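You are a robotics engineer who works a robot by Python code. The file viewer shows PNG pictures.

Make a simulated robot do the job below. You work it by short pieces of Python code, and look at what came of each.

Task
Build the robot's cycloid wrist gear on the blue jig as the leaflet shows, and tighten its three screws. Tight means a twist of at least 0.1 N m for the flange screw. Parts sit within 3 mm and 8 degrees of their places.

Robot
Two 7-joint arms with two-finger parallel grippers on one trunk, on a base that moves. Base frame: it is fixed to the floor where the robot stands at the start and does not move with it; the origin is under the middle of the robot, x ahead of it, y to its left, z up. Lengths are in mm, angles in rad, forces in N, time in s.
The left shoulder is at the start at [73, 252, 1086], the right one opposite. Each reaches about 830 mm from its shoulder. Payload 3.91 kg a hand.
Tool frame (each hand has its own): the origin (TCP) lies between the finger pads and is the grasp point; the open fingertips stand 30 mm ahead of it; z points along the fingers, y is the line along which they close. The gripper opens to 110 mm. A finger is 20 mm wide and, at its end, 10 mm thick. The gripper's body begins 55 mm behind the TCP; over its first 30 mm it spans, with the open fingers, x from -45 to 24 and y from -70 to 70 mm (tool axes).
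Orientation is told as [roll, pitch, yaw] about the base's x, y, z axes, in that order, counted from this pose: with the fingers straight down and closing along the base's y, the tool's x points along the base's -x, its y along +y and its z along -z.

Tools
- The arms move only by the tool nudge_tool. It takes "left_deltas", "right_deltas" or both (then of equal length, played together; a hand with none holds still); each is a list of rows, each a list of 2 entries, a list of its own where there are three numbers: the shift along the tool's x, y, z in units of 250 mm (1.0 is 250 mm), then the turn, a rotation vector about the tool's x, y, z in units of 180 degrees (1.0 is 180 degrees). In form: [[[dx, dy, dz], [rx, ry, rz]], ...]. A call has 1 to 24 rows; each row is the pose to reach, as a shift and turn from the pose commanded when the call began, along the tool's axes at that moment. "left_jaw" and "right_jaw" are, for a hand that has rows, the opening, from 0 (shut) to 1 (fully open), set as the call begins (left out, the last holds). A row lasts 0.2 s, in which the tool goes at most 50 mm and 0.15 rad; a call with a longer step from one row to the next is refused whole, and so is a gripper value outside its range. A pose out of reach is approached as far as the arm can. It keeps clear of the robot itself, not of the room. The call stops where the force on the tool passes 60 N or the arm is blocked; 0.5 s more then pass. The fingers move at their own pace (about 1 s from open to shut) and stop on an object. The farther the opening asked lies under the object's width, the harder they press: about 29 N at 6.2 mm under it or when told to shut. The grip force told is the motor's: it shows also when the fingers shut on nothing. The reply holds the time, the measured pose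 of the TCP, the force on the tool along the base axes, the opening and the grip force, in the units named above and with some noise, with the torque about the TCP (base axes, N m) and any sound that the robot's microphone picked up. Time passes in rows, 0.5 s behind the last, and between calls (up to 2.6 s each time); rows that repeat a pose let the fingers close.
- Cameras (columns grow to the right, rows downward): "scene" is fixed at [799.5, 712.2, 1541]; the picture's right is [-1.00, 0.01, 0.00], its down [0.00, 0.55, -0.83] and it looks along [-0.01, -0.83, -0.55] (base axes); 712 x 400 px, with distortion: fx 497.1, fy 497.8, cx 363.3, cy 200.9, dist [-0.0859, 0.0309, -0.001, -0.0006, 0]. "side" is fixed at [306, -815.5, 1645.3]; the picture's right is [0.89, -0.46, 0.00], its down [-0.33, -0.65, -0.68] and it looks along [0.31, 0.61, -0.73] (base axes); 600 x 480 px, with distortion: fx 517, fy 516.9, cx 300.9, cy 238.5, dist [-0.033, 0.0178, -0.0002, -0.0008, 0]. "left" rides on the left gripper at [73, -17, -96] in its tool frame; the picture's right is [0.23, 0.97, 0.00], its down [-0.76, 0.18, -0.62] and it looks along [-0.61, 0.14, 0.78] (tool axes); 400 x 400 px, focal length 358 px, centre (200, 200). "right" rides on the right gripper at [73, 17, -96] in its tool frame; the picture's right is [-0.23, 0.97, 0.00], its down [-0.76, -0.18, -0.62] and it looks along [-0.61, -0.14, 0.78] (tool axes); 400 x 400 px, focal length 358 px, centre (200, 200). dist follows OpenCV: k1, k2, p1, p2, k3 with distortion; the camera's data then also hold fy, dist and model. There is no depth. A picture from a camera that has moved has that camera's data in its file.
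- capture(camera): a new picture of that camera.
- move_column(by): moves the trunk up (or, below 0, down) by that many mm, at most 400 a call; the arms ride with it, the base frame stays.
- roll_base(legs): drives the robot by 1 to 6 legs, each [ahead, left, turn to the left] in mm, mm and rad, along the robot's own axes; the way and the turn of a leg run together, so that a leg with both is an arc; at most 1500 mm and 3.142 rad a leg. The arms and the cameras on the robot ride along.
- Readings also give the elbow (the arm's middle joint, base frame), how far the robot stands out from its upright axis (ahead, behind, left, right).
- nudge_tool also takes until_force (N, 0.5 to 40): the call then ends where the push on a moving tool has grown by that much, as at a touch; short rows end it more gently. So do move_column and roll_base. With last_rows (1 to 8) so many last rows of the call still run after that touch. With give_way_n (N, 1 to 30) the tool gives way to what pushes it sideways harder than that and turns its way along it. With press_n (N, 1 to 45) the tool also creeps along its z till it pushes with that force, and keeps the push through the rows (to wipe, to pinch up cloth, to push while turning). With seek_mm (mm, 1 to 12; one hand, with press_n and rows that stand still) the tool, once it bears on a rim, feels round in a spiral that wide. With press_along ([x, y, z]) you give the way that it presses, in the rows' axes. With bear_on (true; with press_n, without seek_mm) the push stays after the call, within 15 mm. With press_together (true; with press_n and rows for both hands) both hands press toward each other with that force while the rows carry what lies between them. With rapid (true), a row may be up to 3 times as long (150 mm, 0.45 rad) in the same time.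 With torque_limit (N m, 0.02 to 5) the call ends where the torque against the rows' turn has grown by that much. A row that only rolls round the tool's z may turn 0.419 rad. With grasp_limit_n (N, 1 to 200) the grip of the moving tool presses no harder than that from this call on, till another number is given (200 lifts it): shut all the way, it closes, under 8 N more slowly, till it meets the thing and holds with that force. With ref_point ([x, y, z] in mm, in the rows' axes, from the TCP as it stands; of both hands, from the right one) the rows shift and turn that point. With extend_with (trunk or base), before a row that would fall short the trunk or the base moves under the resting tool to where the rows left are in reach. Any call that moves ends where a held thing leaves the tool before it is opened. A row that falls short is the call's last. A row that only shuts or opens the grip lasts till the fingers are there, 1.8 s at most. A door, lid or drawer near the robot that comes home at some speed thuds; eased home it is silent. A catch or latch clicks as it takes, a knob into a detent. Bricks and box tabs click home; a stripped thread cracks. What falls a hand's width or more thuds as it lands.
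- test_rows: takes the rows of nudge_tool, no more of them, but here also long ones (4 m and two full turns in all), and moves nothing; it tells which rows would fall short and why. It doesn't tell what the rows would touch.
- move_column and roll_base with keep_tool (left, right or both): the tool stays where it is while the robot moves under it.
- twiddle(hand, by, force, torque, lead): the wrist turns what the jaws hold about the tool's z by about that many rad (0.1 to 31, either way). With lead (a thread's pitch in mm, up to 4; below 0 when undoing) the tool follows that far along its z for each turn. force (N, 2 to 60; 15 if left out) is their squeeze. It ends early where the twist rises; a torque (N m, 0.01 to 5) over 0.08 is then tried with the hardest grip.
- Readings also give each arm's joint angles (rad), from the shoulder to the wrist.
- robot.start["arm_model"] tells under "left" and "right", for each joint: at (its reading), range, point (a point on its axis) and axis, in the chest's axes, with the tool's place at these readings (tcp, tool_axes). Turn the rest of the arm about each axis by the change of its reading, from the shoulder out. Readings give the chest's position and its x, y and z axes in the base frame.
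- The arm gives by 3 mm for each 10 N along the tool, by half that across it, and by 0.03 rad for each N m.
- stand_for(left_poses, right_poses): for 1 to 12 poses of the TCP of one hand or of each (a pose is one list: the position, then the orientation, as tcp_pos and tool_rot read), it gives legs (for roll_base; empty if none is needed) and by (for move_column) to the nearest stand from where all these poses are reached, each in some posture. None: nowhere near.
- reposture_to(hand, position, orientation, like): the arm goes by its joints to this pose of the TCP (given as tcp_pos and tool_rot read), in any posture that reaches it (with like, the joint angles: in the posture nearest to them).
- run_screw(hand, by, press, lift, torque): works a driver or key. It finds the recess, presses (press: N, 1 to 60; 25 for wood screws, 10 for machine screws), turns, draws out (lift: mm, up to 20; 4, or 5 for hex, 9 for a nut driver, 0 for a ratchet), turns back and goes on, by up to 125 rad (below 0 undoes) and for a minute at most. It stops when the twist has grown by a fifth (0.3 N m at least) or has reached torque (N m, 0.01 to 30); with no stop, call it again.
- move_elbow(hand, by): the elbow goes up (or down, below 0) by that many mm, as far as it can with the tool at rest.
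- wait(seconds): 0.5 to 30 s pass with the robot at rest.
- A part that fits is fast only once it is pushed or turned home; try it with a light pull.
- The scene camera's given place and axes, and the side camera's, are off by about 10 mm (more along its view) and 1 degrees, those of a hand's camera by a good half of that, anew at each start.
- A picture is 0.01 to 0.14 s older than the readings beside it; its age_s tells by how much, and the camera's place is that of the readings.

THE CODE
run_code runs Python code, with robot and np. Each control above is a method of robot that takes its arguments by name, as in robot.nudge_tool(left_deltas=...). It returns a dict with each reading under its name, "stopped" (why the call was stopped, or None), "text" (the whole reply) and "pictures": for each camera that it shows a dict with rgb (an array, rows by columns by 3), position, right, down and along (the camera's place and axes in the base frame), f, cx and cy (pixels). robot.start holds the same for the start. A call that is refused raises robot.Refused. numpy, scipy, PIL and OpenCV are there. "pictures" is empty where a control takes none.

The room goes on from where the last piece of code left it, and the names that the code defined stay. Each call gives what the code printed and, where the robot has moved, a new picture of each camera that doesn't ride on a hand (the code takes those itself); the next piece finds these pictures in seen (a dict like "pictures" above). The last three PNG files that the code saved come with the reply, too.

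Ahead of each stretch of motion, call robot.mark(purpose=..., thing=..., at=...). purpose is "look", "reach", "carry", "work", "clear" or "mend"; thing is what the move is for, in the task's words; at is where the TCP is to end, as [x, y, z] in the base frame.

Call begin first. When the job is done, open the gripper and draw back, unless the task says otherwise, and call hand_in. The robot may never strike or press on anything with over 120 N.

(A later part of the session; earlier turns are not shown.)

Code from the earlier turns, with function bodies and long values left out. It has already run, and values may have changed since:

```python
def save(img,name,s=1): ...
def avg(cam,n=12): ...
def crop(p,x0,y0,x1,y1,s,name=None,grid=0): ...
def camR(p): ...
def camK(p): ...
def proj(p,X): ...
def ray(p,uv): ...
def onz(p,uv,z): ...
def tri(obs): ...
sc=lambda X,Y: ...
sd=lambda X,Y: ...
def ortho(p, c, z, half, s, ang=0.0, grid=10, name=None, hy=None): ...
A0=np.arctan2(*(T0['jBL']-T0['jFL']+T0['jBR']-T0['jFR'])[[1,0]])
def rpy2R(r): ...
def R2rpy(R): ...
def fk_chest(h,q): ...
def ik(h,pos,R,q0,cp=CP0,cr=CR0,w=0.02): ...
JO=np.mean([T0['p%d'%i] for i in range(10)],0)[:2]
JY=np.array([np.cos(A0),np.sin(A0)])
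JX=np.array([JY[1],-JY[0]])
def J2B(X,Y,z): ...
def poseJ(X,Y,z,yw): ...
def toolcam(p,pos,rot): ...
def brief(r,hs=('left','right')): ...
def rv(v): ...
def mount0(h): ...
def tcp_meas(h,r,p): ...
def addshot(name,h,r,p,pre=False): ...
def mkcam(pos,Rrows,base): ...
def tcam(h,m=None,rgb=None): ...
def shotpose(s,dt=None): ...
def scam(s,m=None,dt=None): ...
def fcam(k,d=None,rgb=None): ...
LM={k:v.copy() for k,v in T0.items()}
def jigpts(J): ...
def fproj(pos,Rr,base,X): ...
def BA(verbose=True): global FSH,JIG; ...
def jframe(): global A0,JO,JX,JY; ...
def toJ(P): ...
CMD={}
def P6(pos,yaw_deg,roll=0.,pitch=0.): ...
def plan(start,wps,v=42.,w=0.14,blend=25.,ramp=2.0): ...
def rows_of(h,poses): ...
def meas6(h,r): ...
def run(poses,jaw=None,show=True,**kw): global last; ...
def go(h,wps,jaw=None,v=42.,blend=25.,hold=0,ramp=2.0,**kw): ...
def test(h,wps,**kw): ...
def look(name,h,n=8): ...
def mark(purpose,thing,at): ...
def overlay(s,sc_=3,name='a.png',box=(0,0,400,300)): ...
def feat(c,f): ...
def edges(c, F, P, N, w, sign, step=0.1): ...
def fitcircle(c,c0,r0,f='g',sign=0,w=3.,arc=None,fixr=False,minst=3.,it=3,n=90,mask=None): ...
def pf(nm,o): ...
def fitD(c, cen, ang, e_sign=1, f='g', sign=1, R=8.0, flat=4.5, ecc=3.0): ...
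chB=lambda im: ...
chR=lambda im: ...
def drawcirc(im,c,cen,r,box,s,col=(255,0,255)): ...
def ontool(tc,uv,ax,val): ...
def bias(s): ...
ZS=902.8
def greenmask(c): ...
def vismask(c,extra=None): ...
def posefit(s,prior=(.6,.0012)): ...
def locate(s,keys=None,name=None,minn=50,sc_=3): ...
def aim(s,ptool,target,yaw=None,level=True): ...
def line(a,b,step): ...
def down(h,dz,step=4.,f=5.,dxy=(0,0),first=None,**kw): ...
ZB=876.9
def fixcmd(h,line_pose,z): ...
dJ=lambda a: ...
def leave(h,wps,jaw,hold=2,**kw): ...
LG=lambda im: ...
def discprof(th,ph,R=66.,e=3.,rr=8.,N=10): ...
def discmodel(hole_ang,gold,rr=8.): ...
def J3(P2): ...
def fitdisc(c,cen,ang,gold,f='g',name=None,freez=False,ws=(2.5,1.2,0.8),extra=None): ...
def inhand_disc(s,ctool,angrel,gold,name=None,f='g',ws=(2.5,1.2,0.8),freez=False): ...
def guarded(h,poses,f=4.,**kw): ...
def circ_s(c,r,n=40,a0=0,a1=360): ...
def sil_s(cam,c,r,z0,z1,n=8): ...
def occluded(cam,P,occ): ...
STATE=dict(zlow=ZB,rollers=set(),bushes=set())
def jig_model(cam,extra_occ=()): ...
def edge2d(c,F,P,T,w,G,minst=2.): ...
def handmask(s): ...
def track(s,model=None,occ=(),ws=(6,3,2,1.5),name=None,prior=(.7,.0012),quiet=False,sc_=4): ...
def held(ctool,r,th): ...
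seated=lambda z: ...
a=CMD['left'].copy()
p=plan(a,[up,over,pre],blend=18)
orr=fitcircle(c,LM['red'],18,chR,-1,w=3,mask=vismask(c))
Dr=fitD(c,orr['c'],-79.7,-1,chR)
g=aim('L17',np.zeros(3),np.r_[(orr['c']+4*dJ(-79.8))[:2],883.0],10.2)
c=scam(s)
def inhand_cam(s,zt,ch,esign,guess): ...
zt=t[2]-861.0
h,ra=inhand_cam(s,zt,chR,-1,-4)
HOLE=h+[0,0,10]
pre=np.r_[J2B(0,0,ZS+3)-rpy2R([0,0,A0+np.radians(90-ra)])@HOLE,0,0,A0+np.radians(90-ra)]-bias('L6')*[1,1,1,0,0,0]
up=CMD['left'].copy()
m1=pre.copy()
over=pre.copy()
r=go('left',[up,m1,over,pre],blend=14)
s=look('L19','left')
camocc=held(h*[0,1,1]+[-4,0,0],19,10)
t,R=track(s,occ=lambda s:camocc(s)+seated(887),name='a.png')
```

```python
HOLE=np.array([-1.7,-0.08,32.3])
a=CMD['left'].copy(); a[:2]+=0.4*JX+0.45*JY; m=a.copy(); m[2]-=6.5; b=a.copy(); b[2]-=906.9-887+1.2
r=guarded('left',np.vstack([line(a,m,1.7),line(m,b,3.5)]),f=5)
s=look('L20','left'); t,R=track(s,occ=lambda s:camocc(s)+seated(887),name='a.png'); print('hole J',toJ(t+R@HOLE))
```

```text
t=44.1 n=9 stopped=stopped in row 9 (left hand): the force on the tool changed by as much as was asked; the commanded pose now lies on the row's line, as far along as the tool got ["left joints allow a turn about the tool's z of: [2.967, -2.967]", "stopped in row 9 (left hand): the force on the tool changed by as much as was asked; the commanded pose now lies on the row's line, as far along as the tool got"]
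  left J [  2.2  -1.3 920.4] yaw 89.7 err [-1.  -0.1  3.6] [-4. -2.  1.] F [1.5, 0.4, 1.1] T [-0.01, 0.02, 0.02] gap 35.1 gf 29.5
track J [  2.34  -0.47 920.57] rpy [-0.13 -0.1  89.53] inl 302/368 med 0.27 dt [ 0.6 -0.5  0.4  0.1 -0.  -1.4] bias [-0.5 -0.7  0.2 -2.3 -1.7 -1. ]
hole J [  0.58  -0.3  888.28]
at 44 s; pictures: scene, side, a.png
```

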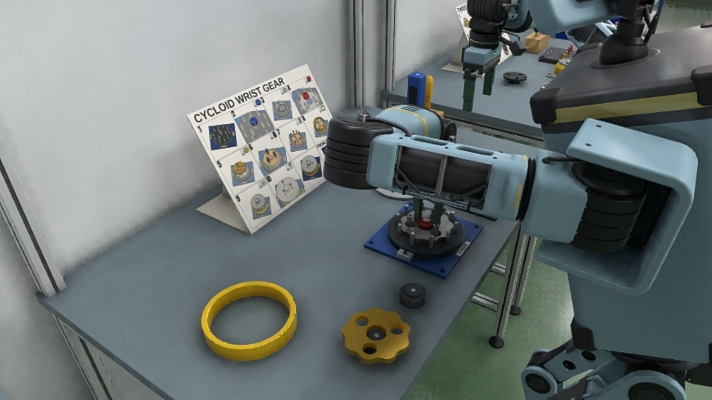

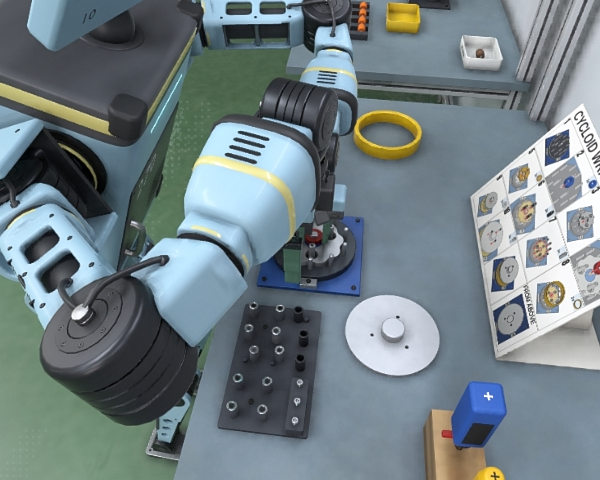

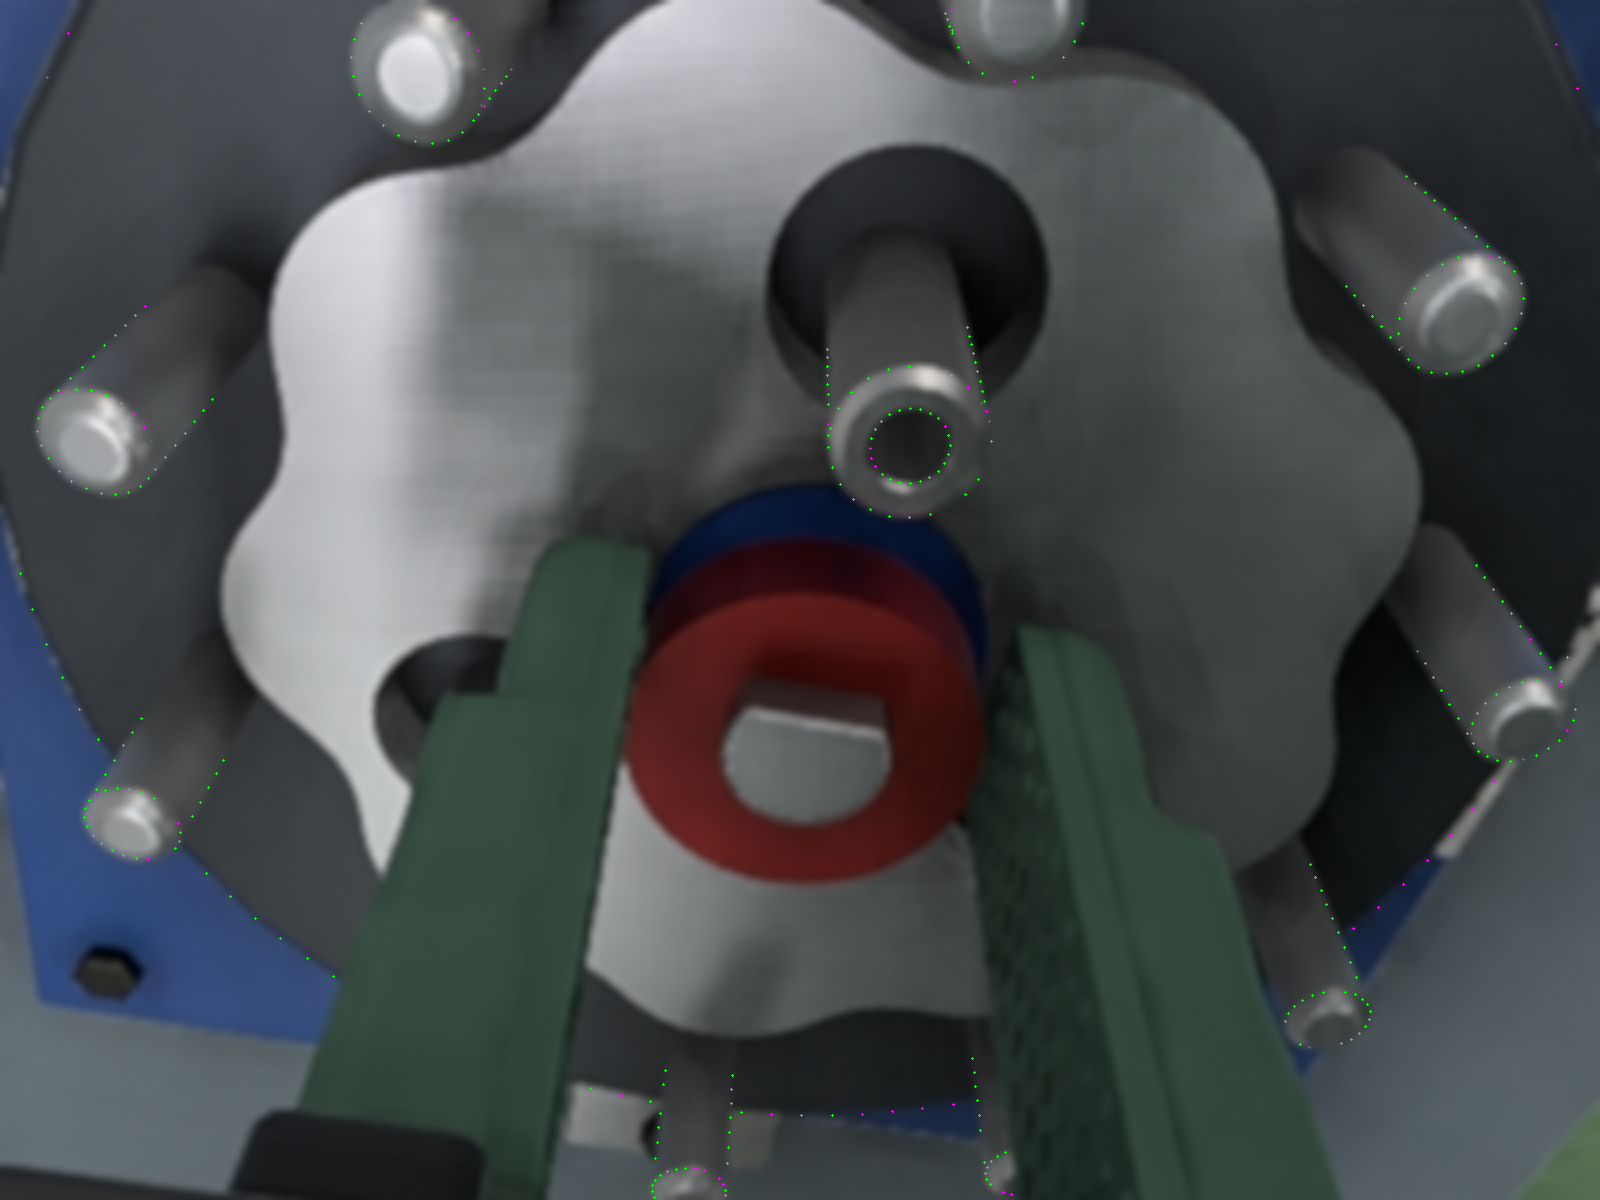

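```python
oc=np.mean([LM[k] for k in('go0','go1','go2')],0); angs=[np.degrees(np.arctan2(*(toJ(LM[k])-toJ(oc))[[1,0]])) for k in('go0','go1','go2')]; print(toJ(oc),angs)
oa=np.mean(np.mod(angs,120)); print(oa)
pre=P6(np.r_[(oc+37.9*dJ(oa+40))[:2],932],oa+40)
up=CMD['left'].copy(); up[2]=960; over=pre.copy(); over[2]=956; over[:2]+=30*JX
test('left',[up,over,pre])
mark('reach','gold disc',np.r_[pre[:2],905])
r=leave('left',[up,over,pre],51,blend=14)
s=look('L21','left'); c=scam(s)
oc,oa,ooff=fitdisc(c,np.r_[oc[:2],881.3],oa,True,'g','a.png',ws=(3,1.5,.8))
oc2,oa2,_=fitdisc(c,oc,oa,True,'g',freez=True,ws=(1,.8)); print(bias(s))
```

```text
[-325.33  -70.    881.35] [np.float64(74.89134694290738), np.float64(-44.76923828038673), np.float64(-165.006336356853)]
75.03859076855588
test: 11 every row is in reach
t=47.4 n=13 stopped=None ["left joints allow a turn about the tool's z of: [2.618, -3.142]"]
  left J [-341.3  -34.4  933.1] yaw 115.0 err [ 1.  -0.7  1.1] [ 1. -2. -1.] F [0.8, 1.0, 0.1] T [-0.02, -0.03, -0.03] gap 51.0 gf 0.0
disc J [-325.46  -69.6   881.3 ] ang 75.10 off(rim,bore,holes) [-0.74  0.22 -0.06] n 322 of 377
disc J [-325.63  -69.92  880.75] ang 75.11 off(rim,bore,holes) [-0.53  0.15 -0.1 ] n 342 of 369
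[ 1.35 -0.87  0.68  0.   -0.   -0.  ]
at 47 s; pictures: scene, side, a.png
```

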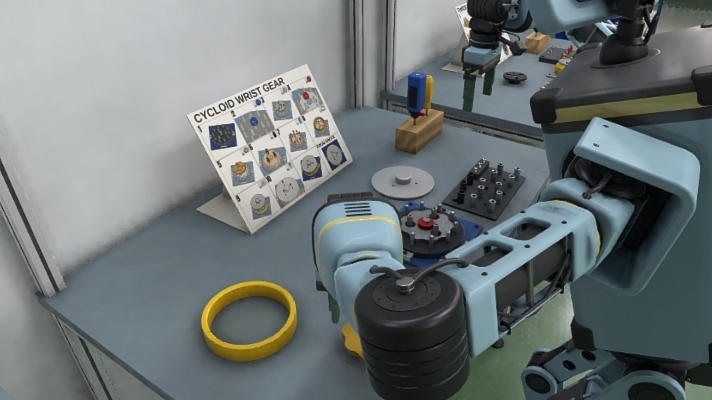

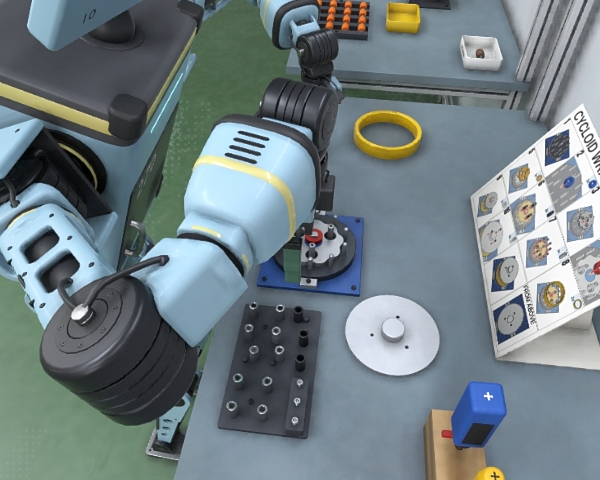

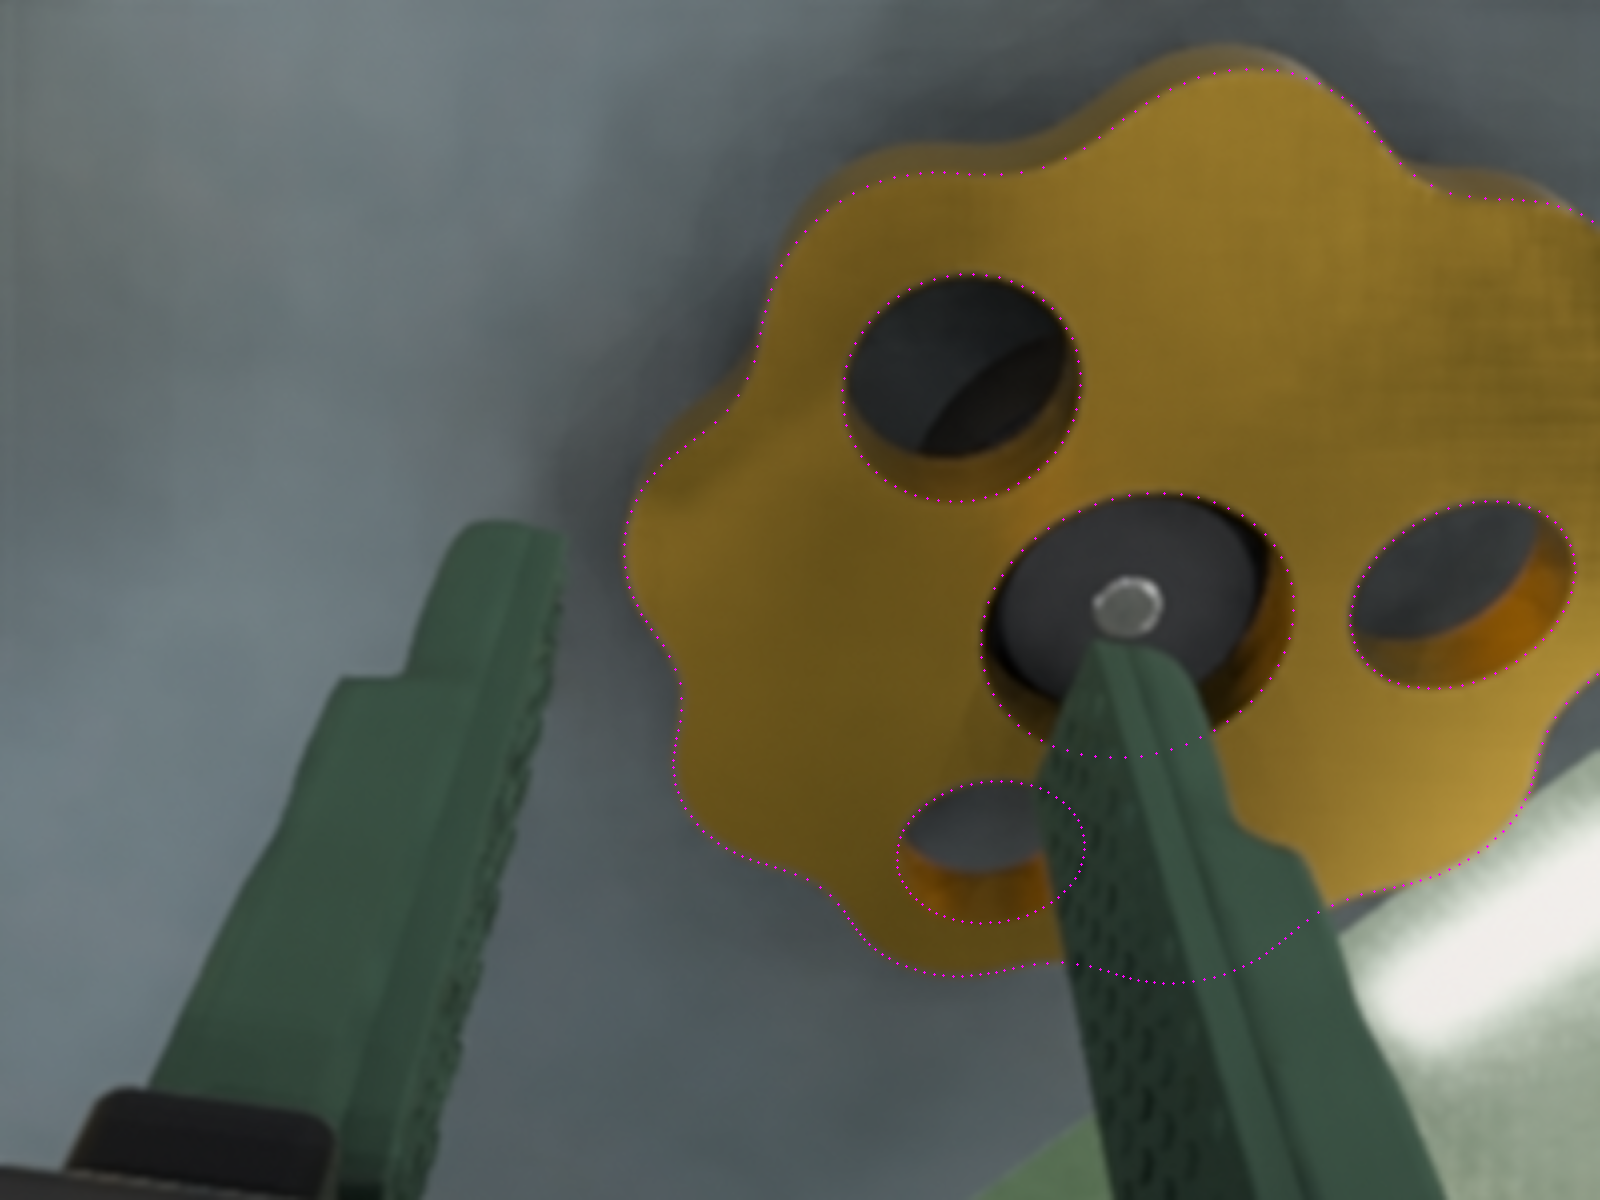

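```python
oc=(oc+oc2)/2; oa=oa2
g=aim('L21',np.zeros(3),np.r_[(oc+37.9*dJ(oa+40))[:2],oc[2]-5.6+30],oa+40); print(toJ(g[:3]))
mid=g.copy(); mid[2]+=9
r=guarded('left',np.vstack([line(CMD['left'],mid,5.),line(mid,g,3.)]),f=4)
s=look('L22','left'); t,R=shotpose(s); ct,ar=inhand_disc(s,R.T@(oc-t),-40,True,freez=True)
if ct[2]<27:
    r=run({'left':[CMD['left']]},{'left':0})
    assert 42<r['left_finger_gap']<47
    mark('carry','gold disc',np.r_[(J2B(-3,0,0)+38*dJ(160))[:2],927])
    up=CMD['left'].copy(); up[2]+=22
    r=go('left',[up],v=8)
    s=look('L23','left'); CT2,AR2=inhand_disc(s,np.array([0,38,ct[2]]),-40,True,'a.png',freez=True)
```

```text
[-341.61  -37.05  904.75]
t=49.2 n=7 stopped=None ["left joints allow a turn about the tool's z of: [2.793, -3.142]"]
  left J [-341.9  -36.2  905.8] yaw 115.4 err [ 0.8 -0.2  1.1] [2. 3. 2.] F [0.2, -0.2, 1.8] T [0.03, 0.04, 0.01] gap 51.0 gf 0.1
disc J [-325.91  -69.58  880.64] ang 75.06 off(rim,bore,holes) [-0.72  0.14 -0.13] n 304 of 348
  in hand [ 0.12 36.23 24.62] rel ang -40.34
t=50.4 n=1 stopped=None ['left_mean force: [0.44, 0.91, 2.33]', 'right_mean force: [0.02, -0.16, -0.03]', "left joints allow a turn about the tool's z of: [2.793, -3.142]"]
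  left J [-341.7  -36.1  905.8] yaw 115.3 err [ 0.8 -0.4  1.1] [ 2.  0. -0.] F [0.1, 0.4, 4.7] T [0.03, 0.28, -0.06] gap 44.0 gf 28.9
t=51.9 n=5 stopped=None ["left joints allow a turn about the tool's z of: [2.793, -3.142]"]
  left J [-341.1  -36.9  925.9] yaw 115.3 err [-0.2 -0.5 -0.8] [-7. -2. -0.] F [0.5, 0.0, -7.8] T [-0.02, -0.28, 0.02] gap 44.0 gf 28.7
disc J [-324.44  -71.49  900.17] ang 75.38 off(rim,bore,holes) [-0.45  0.13 -0.22] n 250 of 302
  in hand [ 0.03 38.26 25.06] rel ang -39.91
at 52 s; pictures: scene, side, a.png
```

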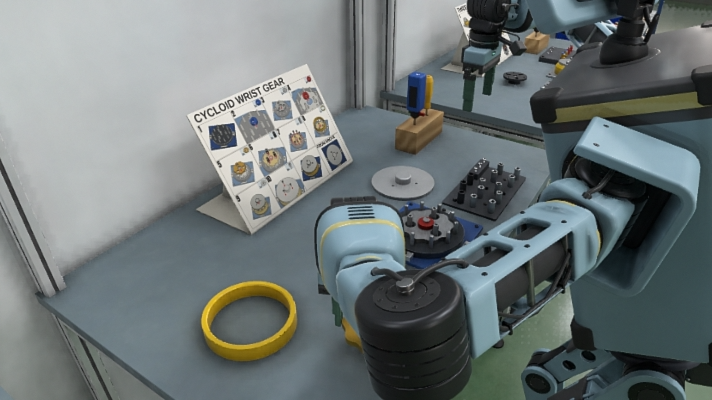

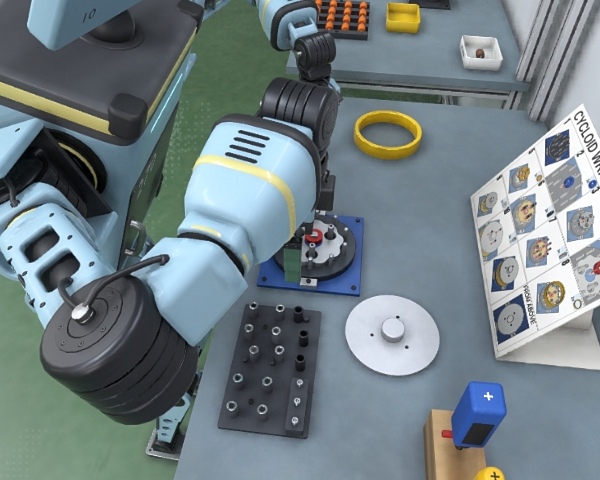

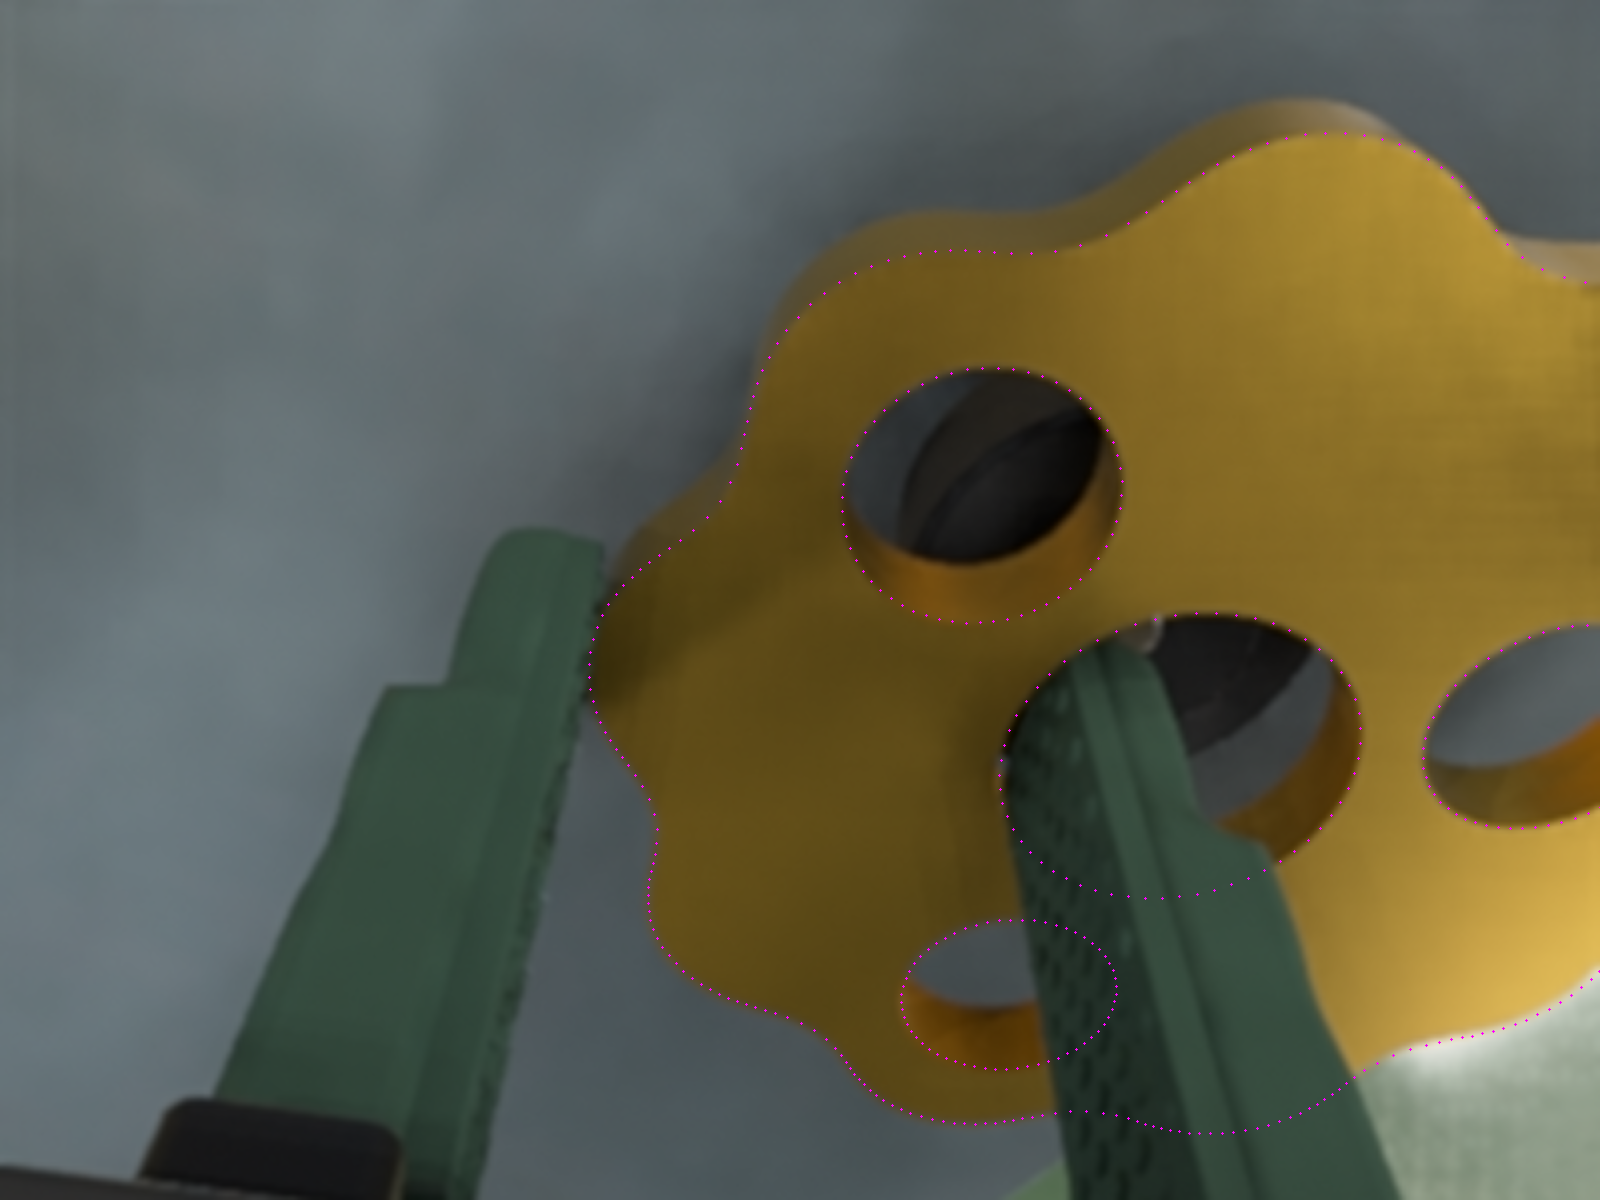

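```python
CT=np.array([0,38.15,25.05]); DB=CT+[0,0,10]; discocc=held(CT,62,10); YW=159.9
pre=np.r_[J2B(-3,0,917)-rpy2R([0,0,A0+np.radians(YW)])@DB,0,0,A0+np.radians(YW)]-np.array([.2,-.8,0,0,0,0])
a=CMD['left'].copy(); a[2]=963; b=pre.copy(); b[2]=963; b[:2]-=10*JX
r=go('left',[a,b,pre],v=30,blend=12,ramp=3)
s=look('L24','left'); occ=lambda s:discocc(s)+seated(887); t,R=track(s,occ=occ); d=toJ(t+R@DB); print('disc J',d)
CT2,AR2=inhand_disc(s,CT,-39.9,True)
assert np.hypot(d[0]+3,d[1])<3 and abs(AR2+39.9)<1
p1=aim(s,DB,J2B(-3,0,914.5),120-AR2); p2=aim(s,DB,J2B(-3,0,900.3),120-AR2)
r=guarded('left',np.vstack([line(CMD['left'],p1,3),line(p1,p2,4.)]),f=4)
s=look('L25','left'); t,R=track(s,occ=occ,name='a.png'); d=toJ(t+R@DB); print('disc J',d)
CT2,AR2=inhand_disc(s,CT,-39.9,True)
```

```text
t=55.3 n=14 stopped=None ["left joints allow a turn about the tool's z of: [4.189, -1.745]"]
  left J [-40.   13.7 951.3] yaw 159.7 err [ 1.3 -0.1 -0.8] [ 2. -5. -4.] F [0.2, 0.3, -7.7] T [0.21, -0.24, -0.01] gap 44.0 gf 29.3
track J [-39.61  12.57 951.88] rpy [  0.08  -0.31 159.63] inl 69/91 med 0.21 dt [-0.7 -0.5  0.3 -0.2  0.  -0.2] bias [ 0.2  0.1 -0.2  1.4 -5.4 -4.7]
disc J [ -3.86  -0.9  916.89]
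disc J [ -3.71  -0.86 926.89] ang 119.73 off(rim,bore,holes) [-0.18  0.04 -0.14] n 242 of 316
  in hand [ 0.03 38.29 25.05] rel ang -39.91
t=56.8 n=5 stopped=None ["left joints allow a turn about the tool's z of: [4.189, -1.745]"]
  left J [-39.1  13.  934.1] yaw 160.1 err [ 0.3  0.5 -1.4] [ 0. -4. -2.] F [0.0, -0.1, -7.6] T [0.14, -0.24, 0.04] gap 44.0 gf 28.5
track J [-38.26  12.6  934.5 ] rpy [ -0.11   0.05 160.07] inl 174/220 med 0.26 dt [-0.8 -0.4  0.5 -0.3  0.1 -0.6] bias [-0.6 -0.1 -1.  -0.5 -4.5 -1.9]
disc J [ -2.45  -0.35 899.38]
disc J [ -2.33  -0.34 909.38] ang 120.09 off(rim,bore,holes) [-0.3   0.12 -0.06] n 283 of 326
  in hand [ 0.06 38.24 25.05] rel ang -39.97
at 57 s; pictures: scene, side, a.png
```

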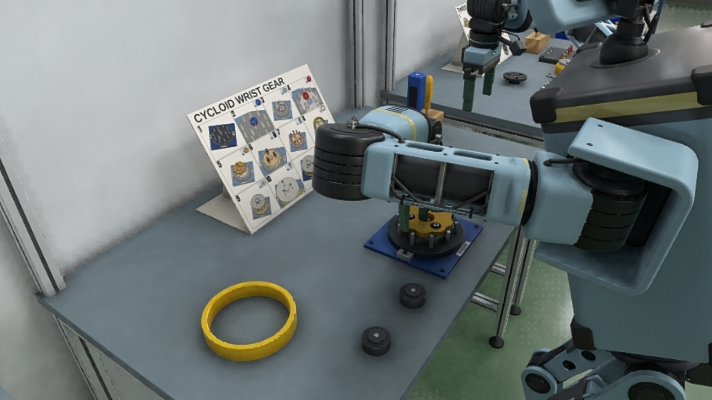

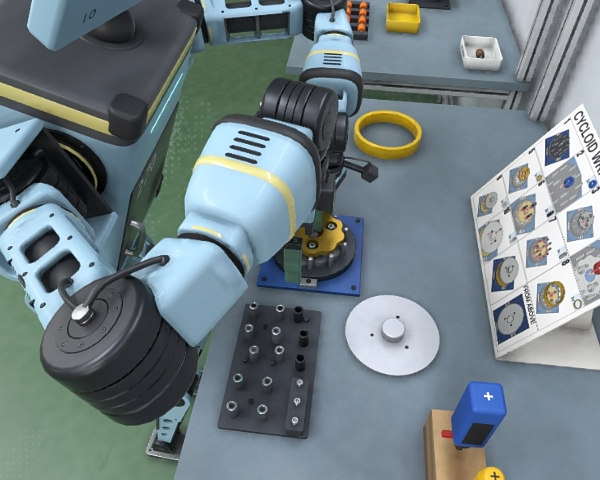

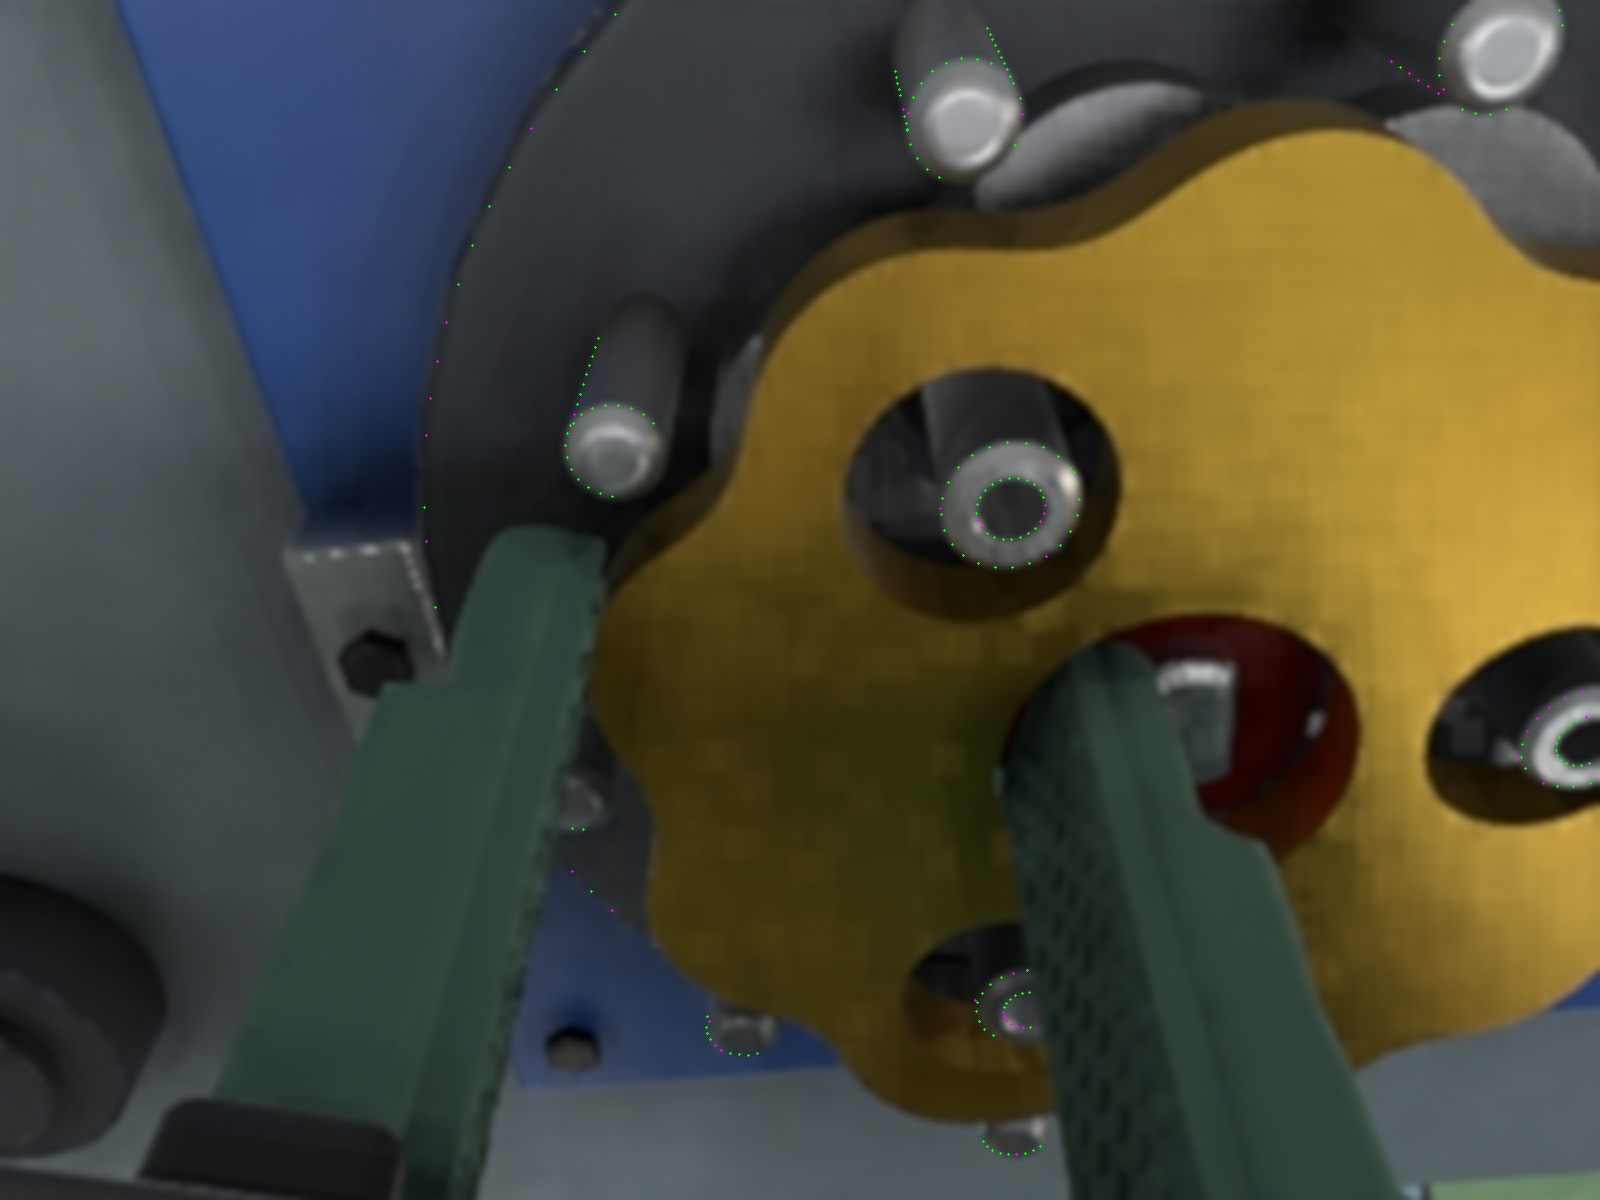

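```python
a=CMD['left'].copy(); a[:2]+=-0.5*JX+0.2*JY; b=a.copy(); b[2]-=7.0
r=guarded('left',np.vstack([[a],line(a,b,1.2)]),f=5)
s=look('L26','left'); t,R=track(s,occ=occ,name='a.png'); d=toJ(t+R@DB); print('disc J',d)
CT2,AR2=inhand_disc(s,CT,-39.9,True)
```

```text
t=58.5 n=7 stopped=stopped in row 6 (left hand): the force on the tool changed by as much as was asked; the commanded pose now lies on the row's line, as far along as the tool got ["left joints allow a turn about the tool's z of: [4.189, -1.745]", "stopped in row 6 (left hand): the force on the tool changed by as much as was asked; the commanded pose now lies on the row's line, as far along as the tool got"]
  left J [-39.1  12.4 933.2] yaw 160.1 err [-0.7  0.4  4.7] [ 3. -5. -2.] F [-0.6, 1.1, -5.4] T [0.11, -0.11, -0.02] gap 44.0 gf 28.9
track J [-38.82  13.32 933.24] rpy [  0.14  -0.   160.05] inl 172/224 med 0.23 dt [ 0.4 -0.9 -0.3 -0.4 -0.1 -0.5] bias [-0.1 -0.3  0.   3.9 -5.4 -2.2]
disc J [ -2.88   0.27 898.28]
disc J [ -2.8    0.31 908.28] ang 120.00 off(rim,bore,holes) [-0.27  0.09 -0.03] n 267 of 319
  in hand [ 0.07 38.23 25.05] rel ang -40.05
at 58 s; pictures: scene, side, a.png
```

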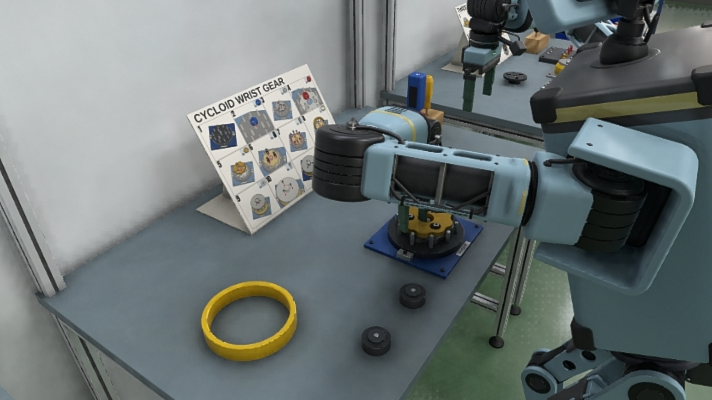

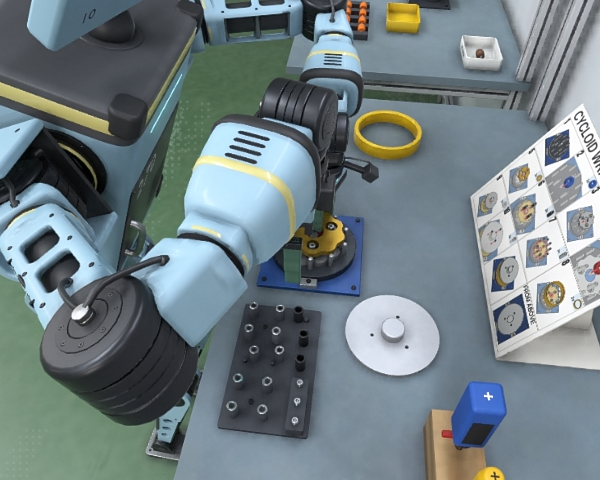

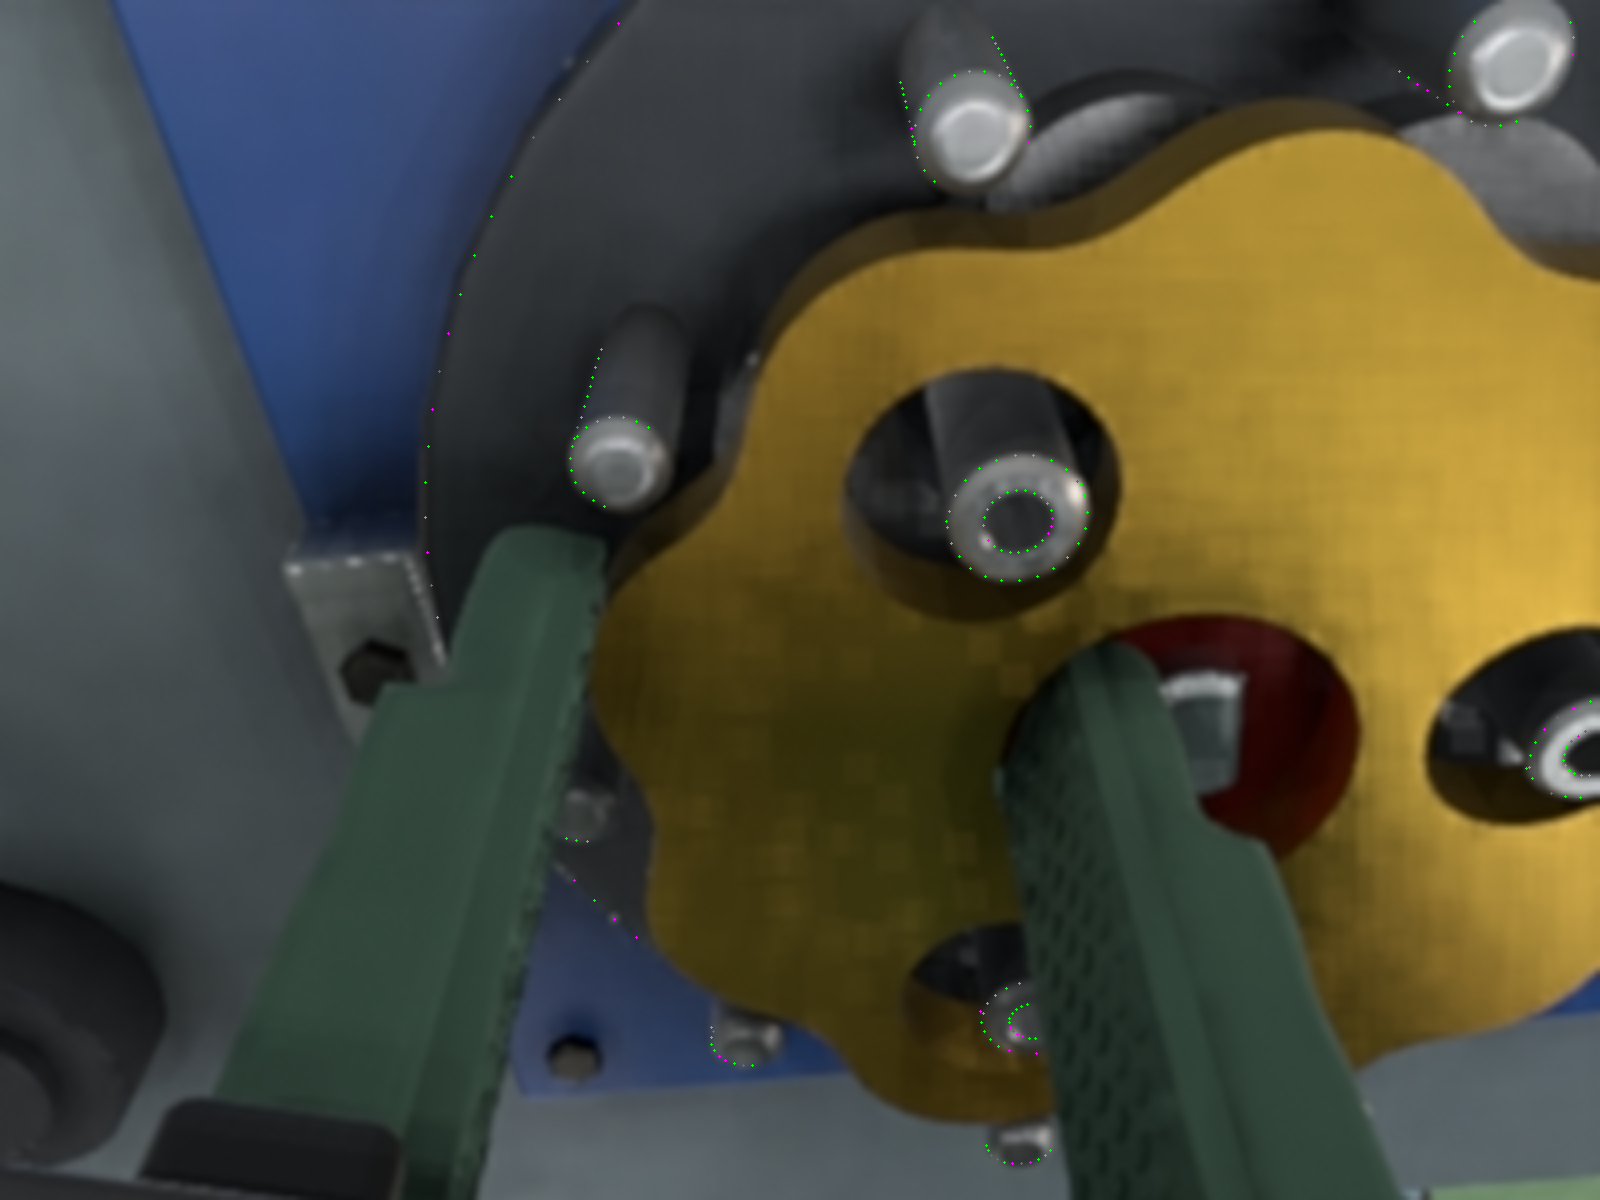

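```python
a=CMD['left'].copy(); a[:2]+=0.05*JX-0.5*JY; b=a.copy(); b[2]-=5.8
r=guarded('left',np.vstack([[a],line(a,b,1.2)]),f=6)
s=look('L27','left'); t,R=track(s,occ=occ,name='a.png'); d=toJ(t+R@DB); print('disc J',d)
CT2,AR2=inhand_disc(s,CT,-39.9,True)
```

```text
t=59.8 n=6 stopped=stopped in row 4 (left hand): the force on the tool changed by as much as was asked; the commanded pose now lies on the row's line, as far along as the tool got ["left joints allow a turn about the tool's z of: [4.189, -1.745]", "stopped in row 4 (left hand): the force on the tool changed by as much as was asked; the commanded pose now lies on the row's line, as far along as the tool got"]
  left J [-39.1  12.  933.3] yaw 160.1 err [-0.6  0.4  5.9] [ 2.  1. -2.] F [0.0, 0.0, -6.1] T [0.13, -0.11, 0.01] gap 44.0 gf 28.7
track J [-38.81  12.88 933.22] rpy [  0.06   0.33 160.06] inl 171/217 med 0.30 dt [ 0.1 -0.9  1.  -0.4 -0.  -0.8] bias [-0.5 -0.1  0.   2.6  0.5 -2. ]
disc J [ -2.84   0.05 898.22]
disc J [ -2.76   0.04 908.22] ang 120.01 off(rim,bore,holes) [-0.33  0.12 -0.05] n 278 of 321
  in hand [ 0.08 38.24 25.05] rel ang -40.05
at 60 s; pictures: scene, side, a.png
```

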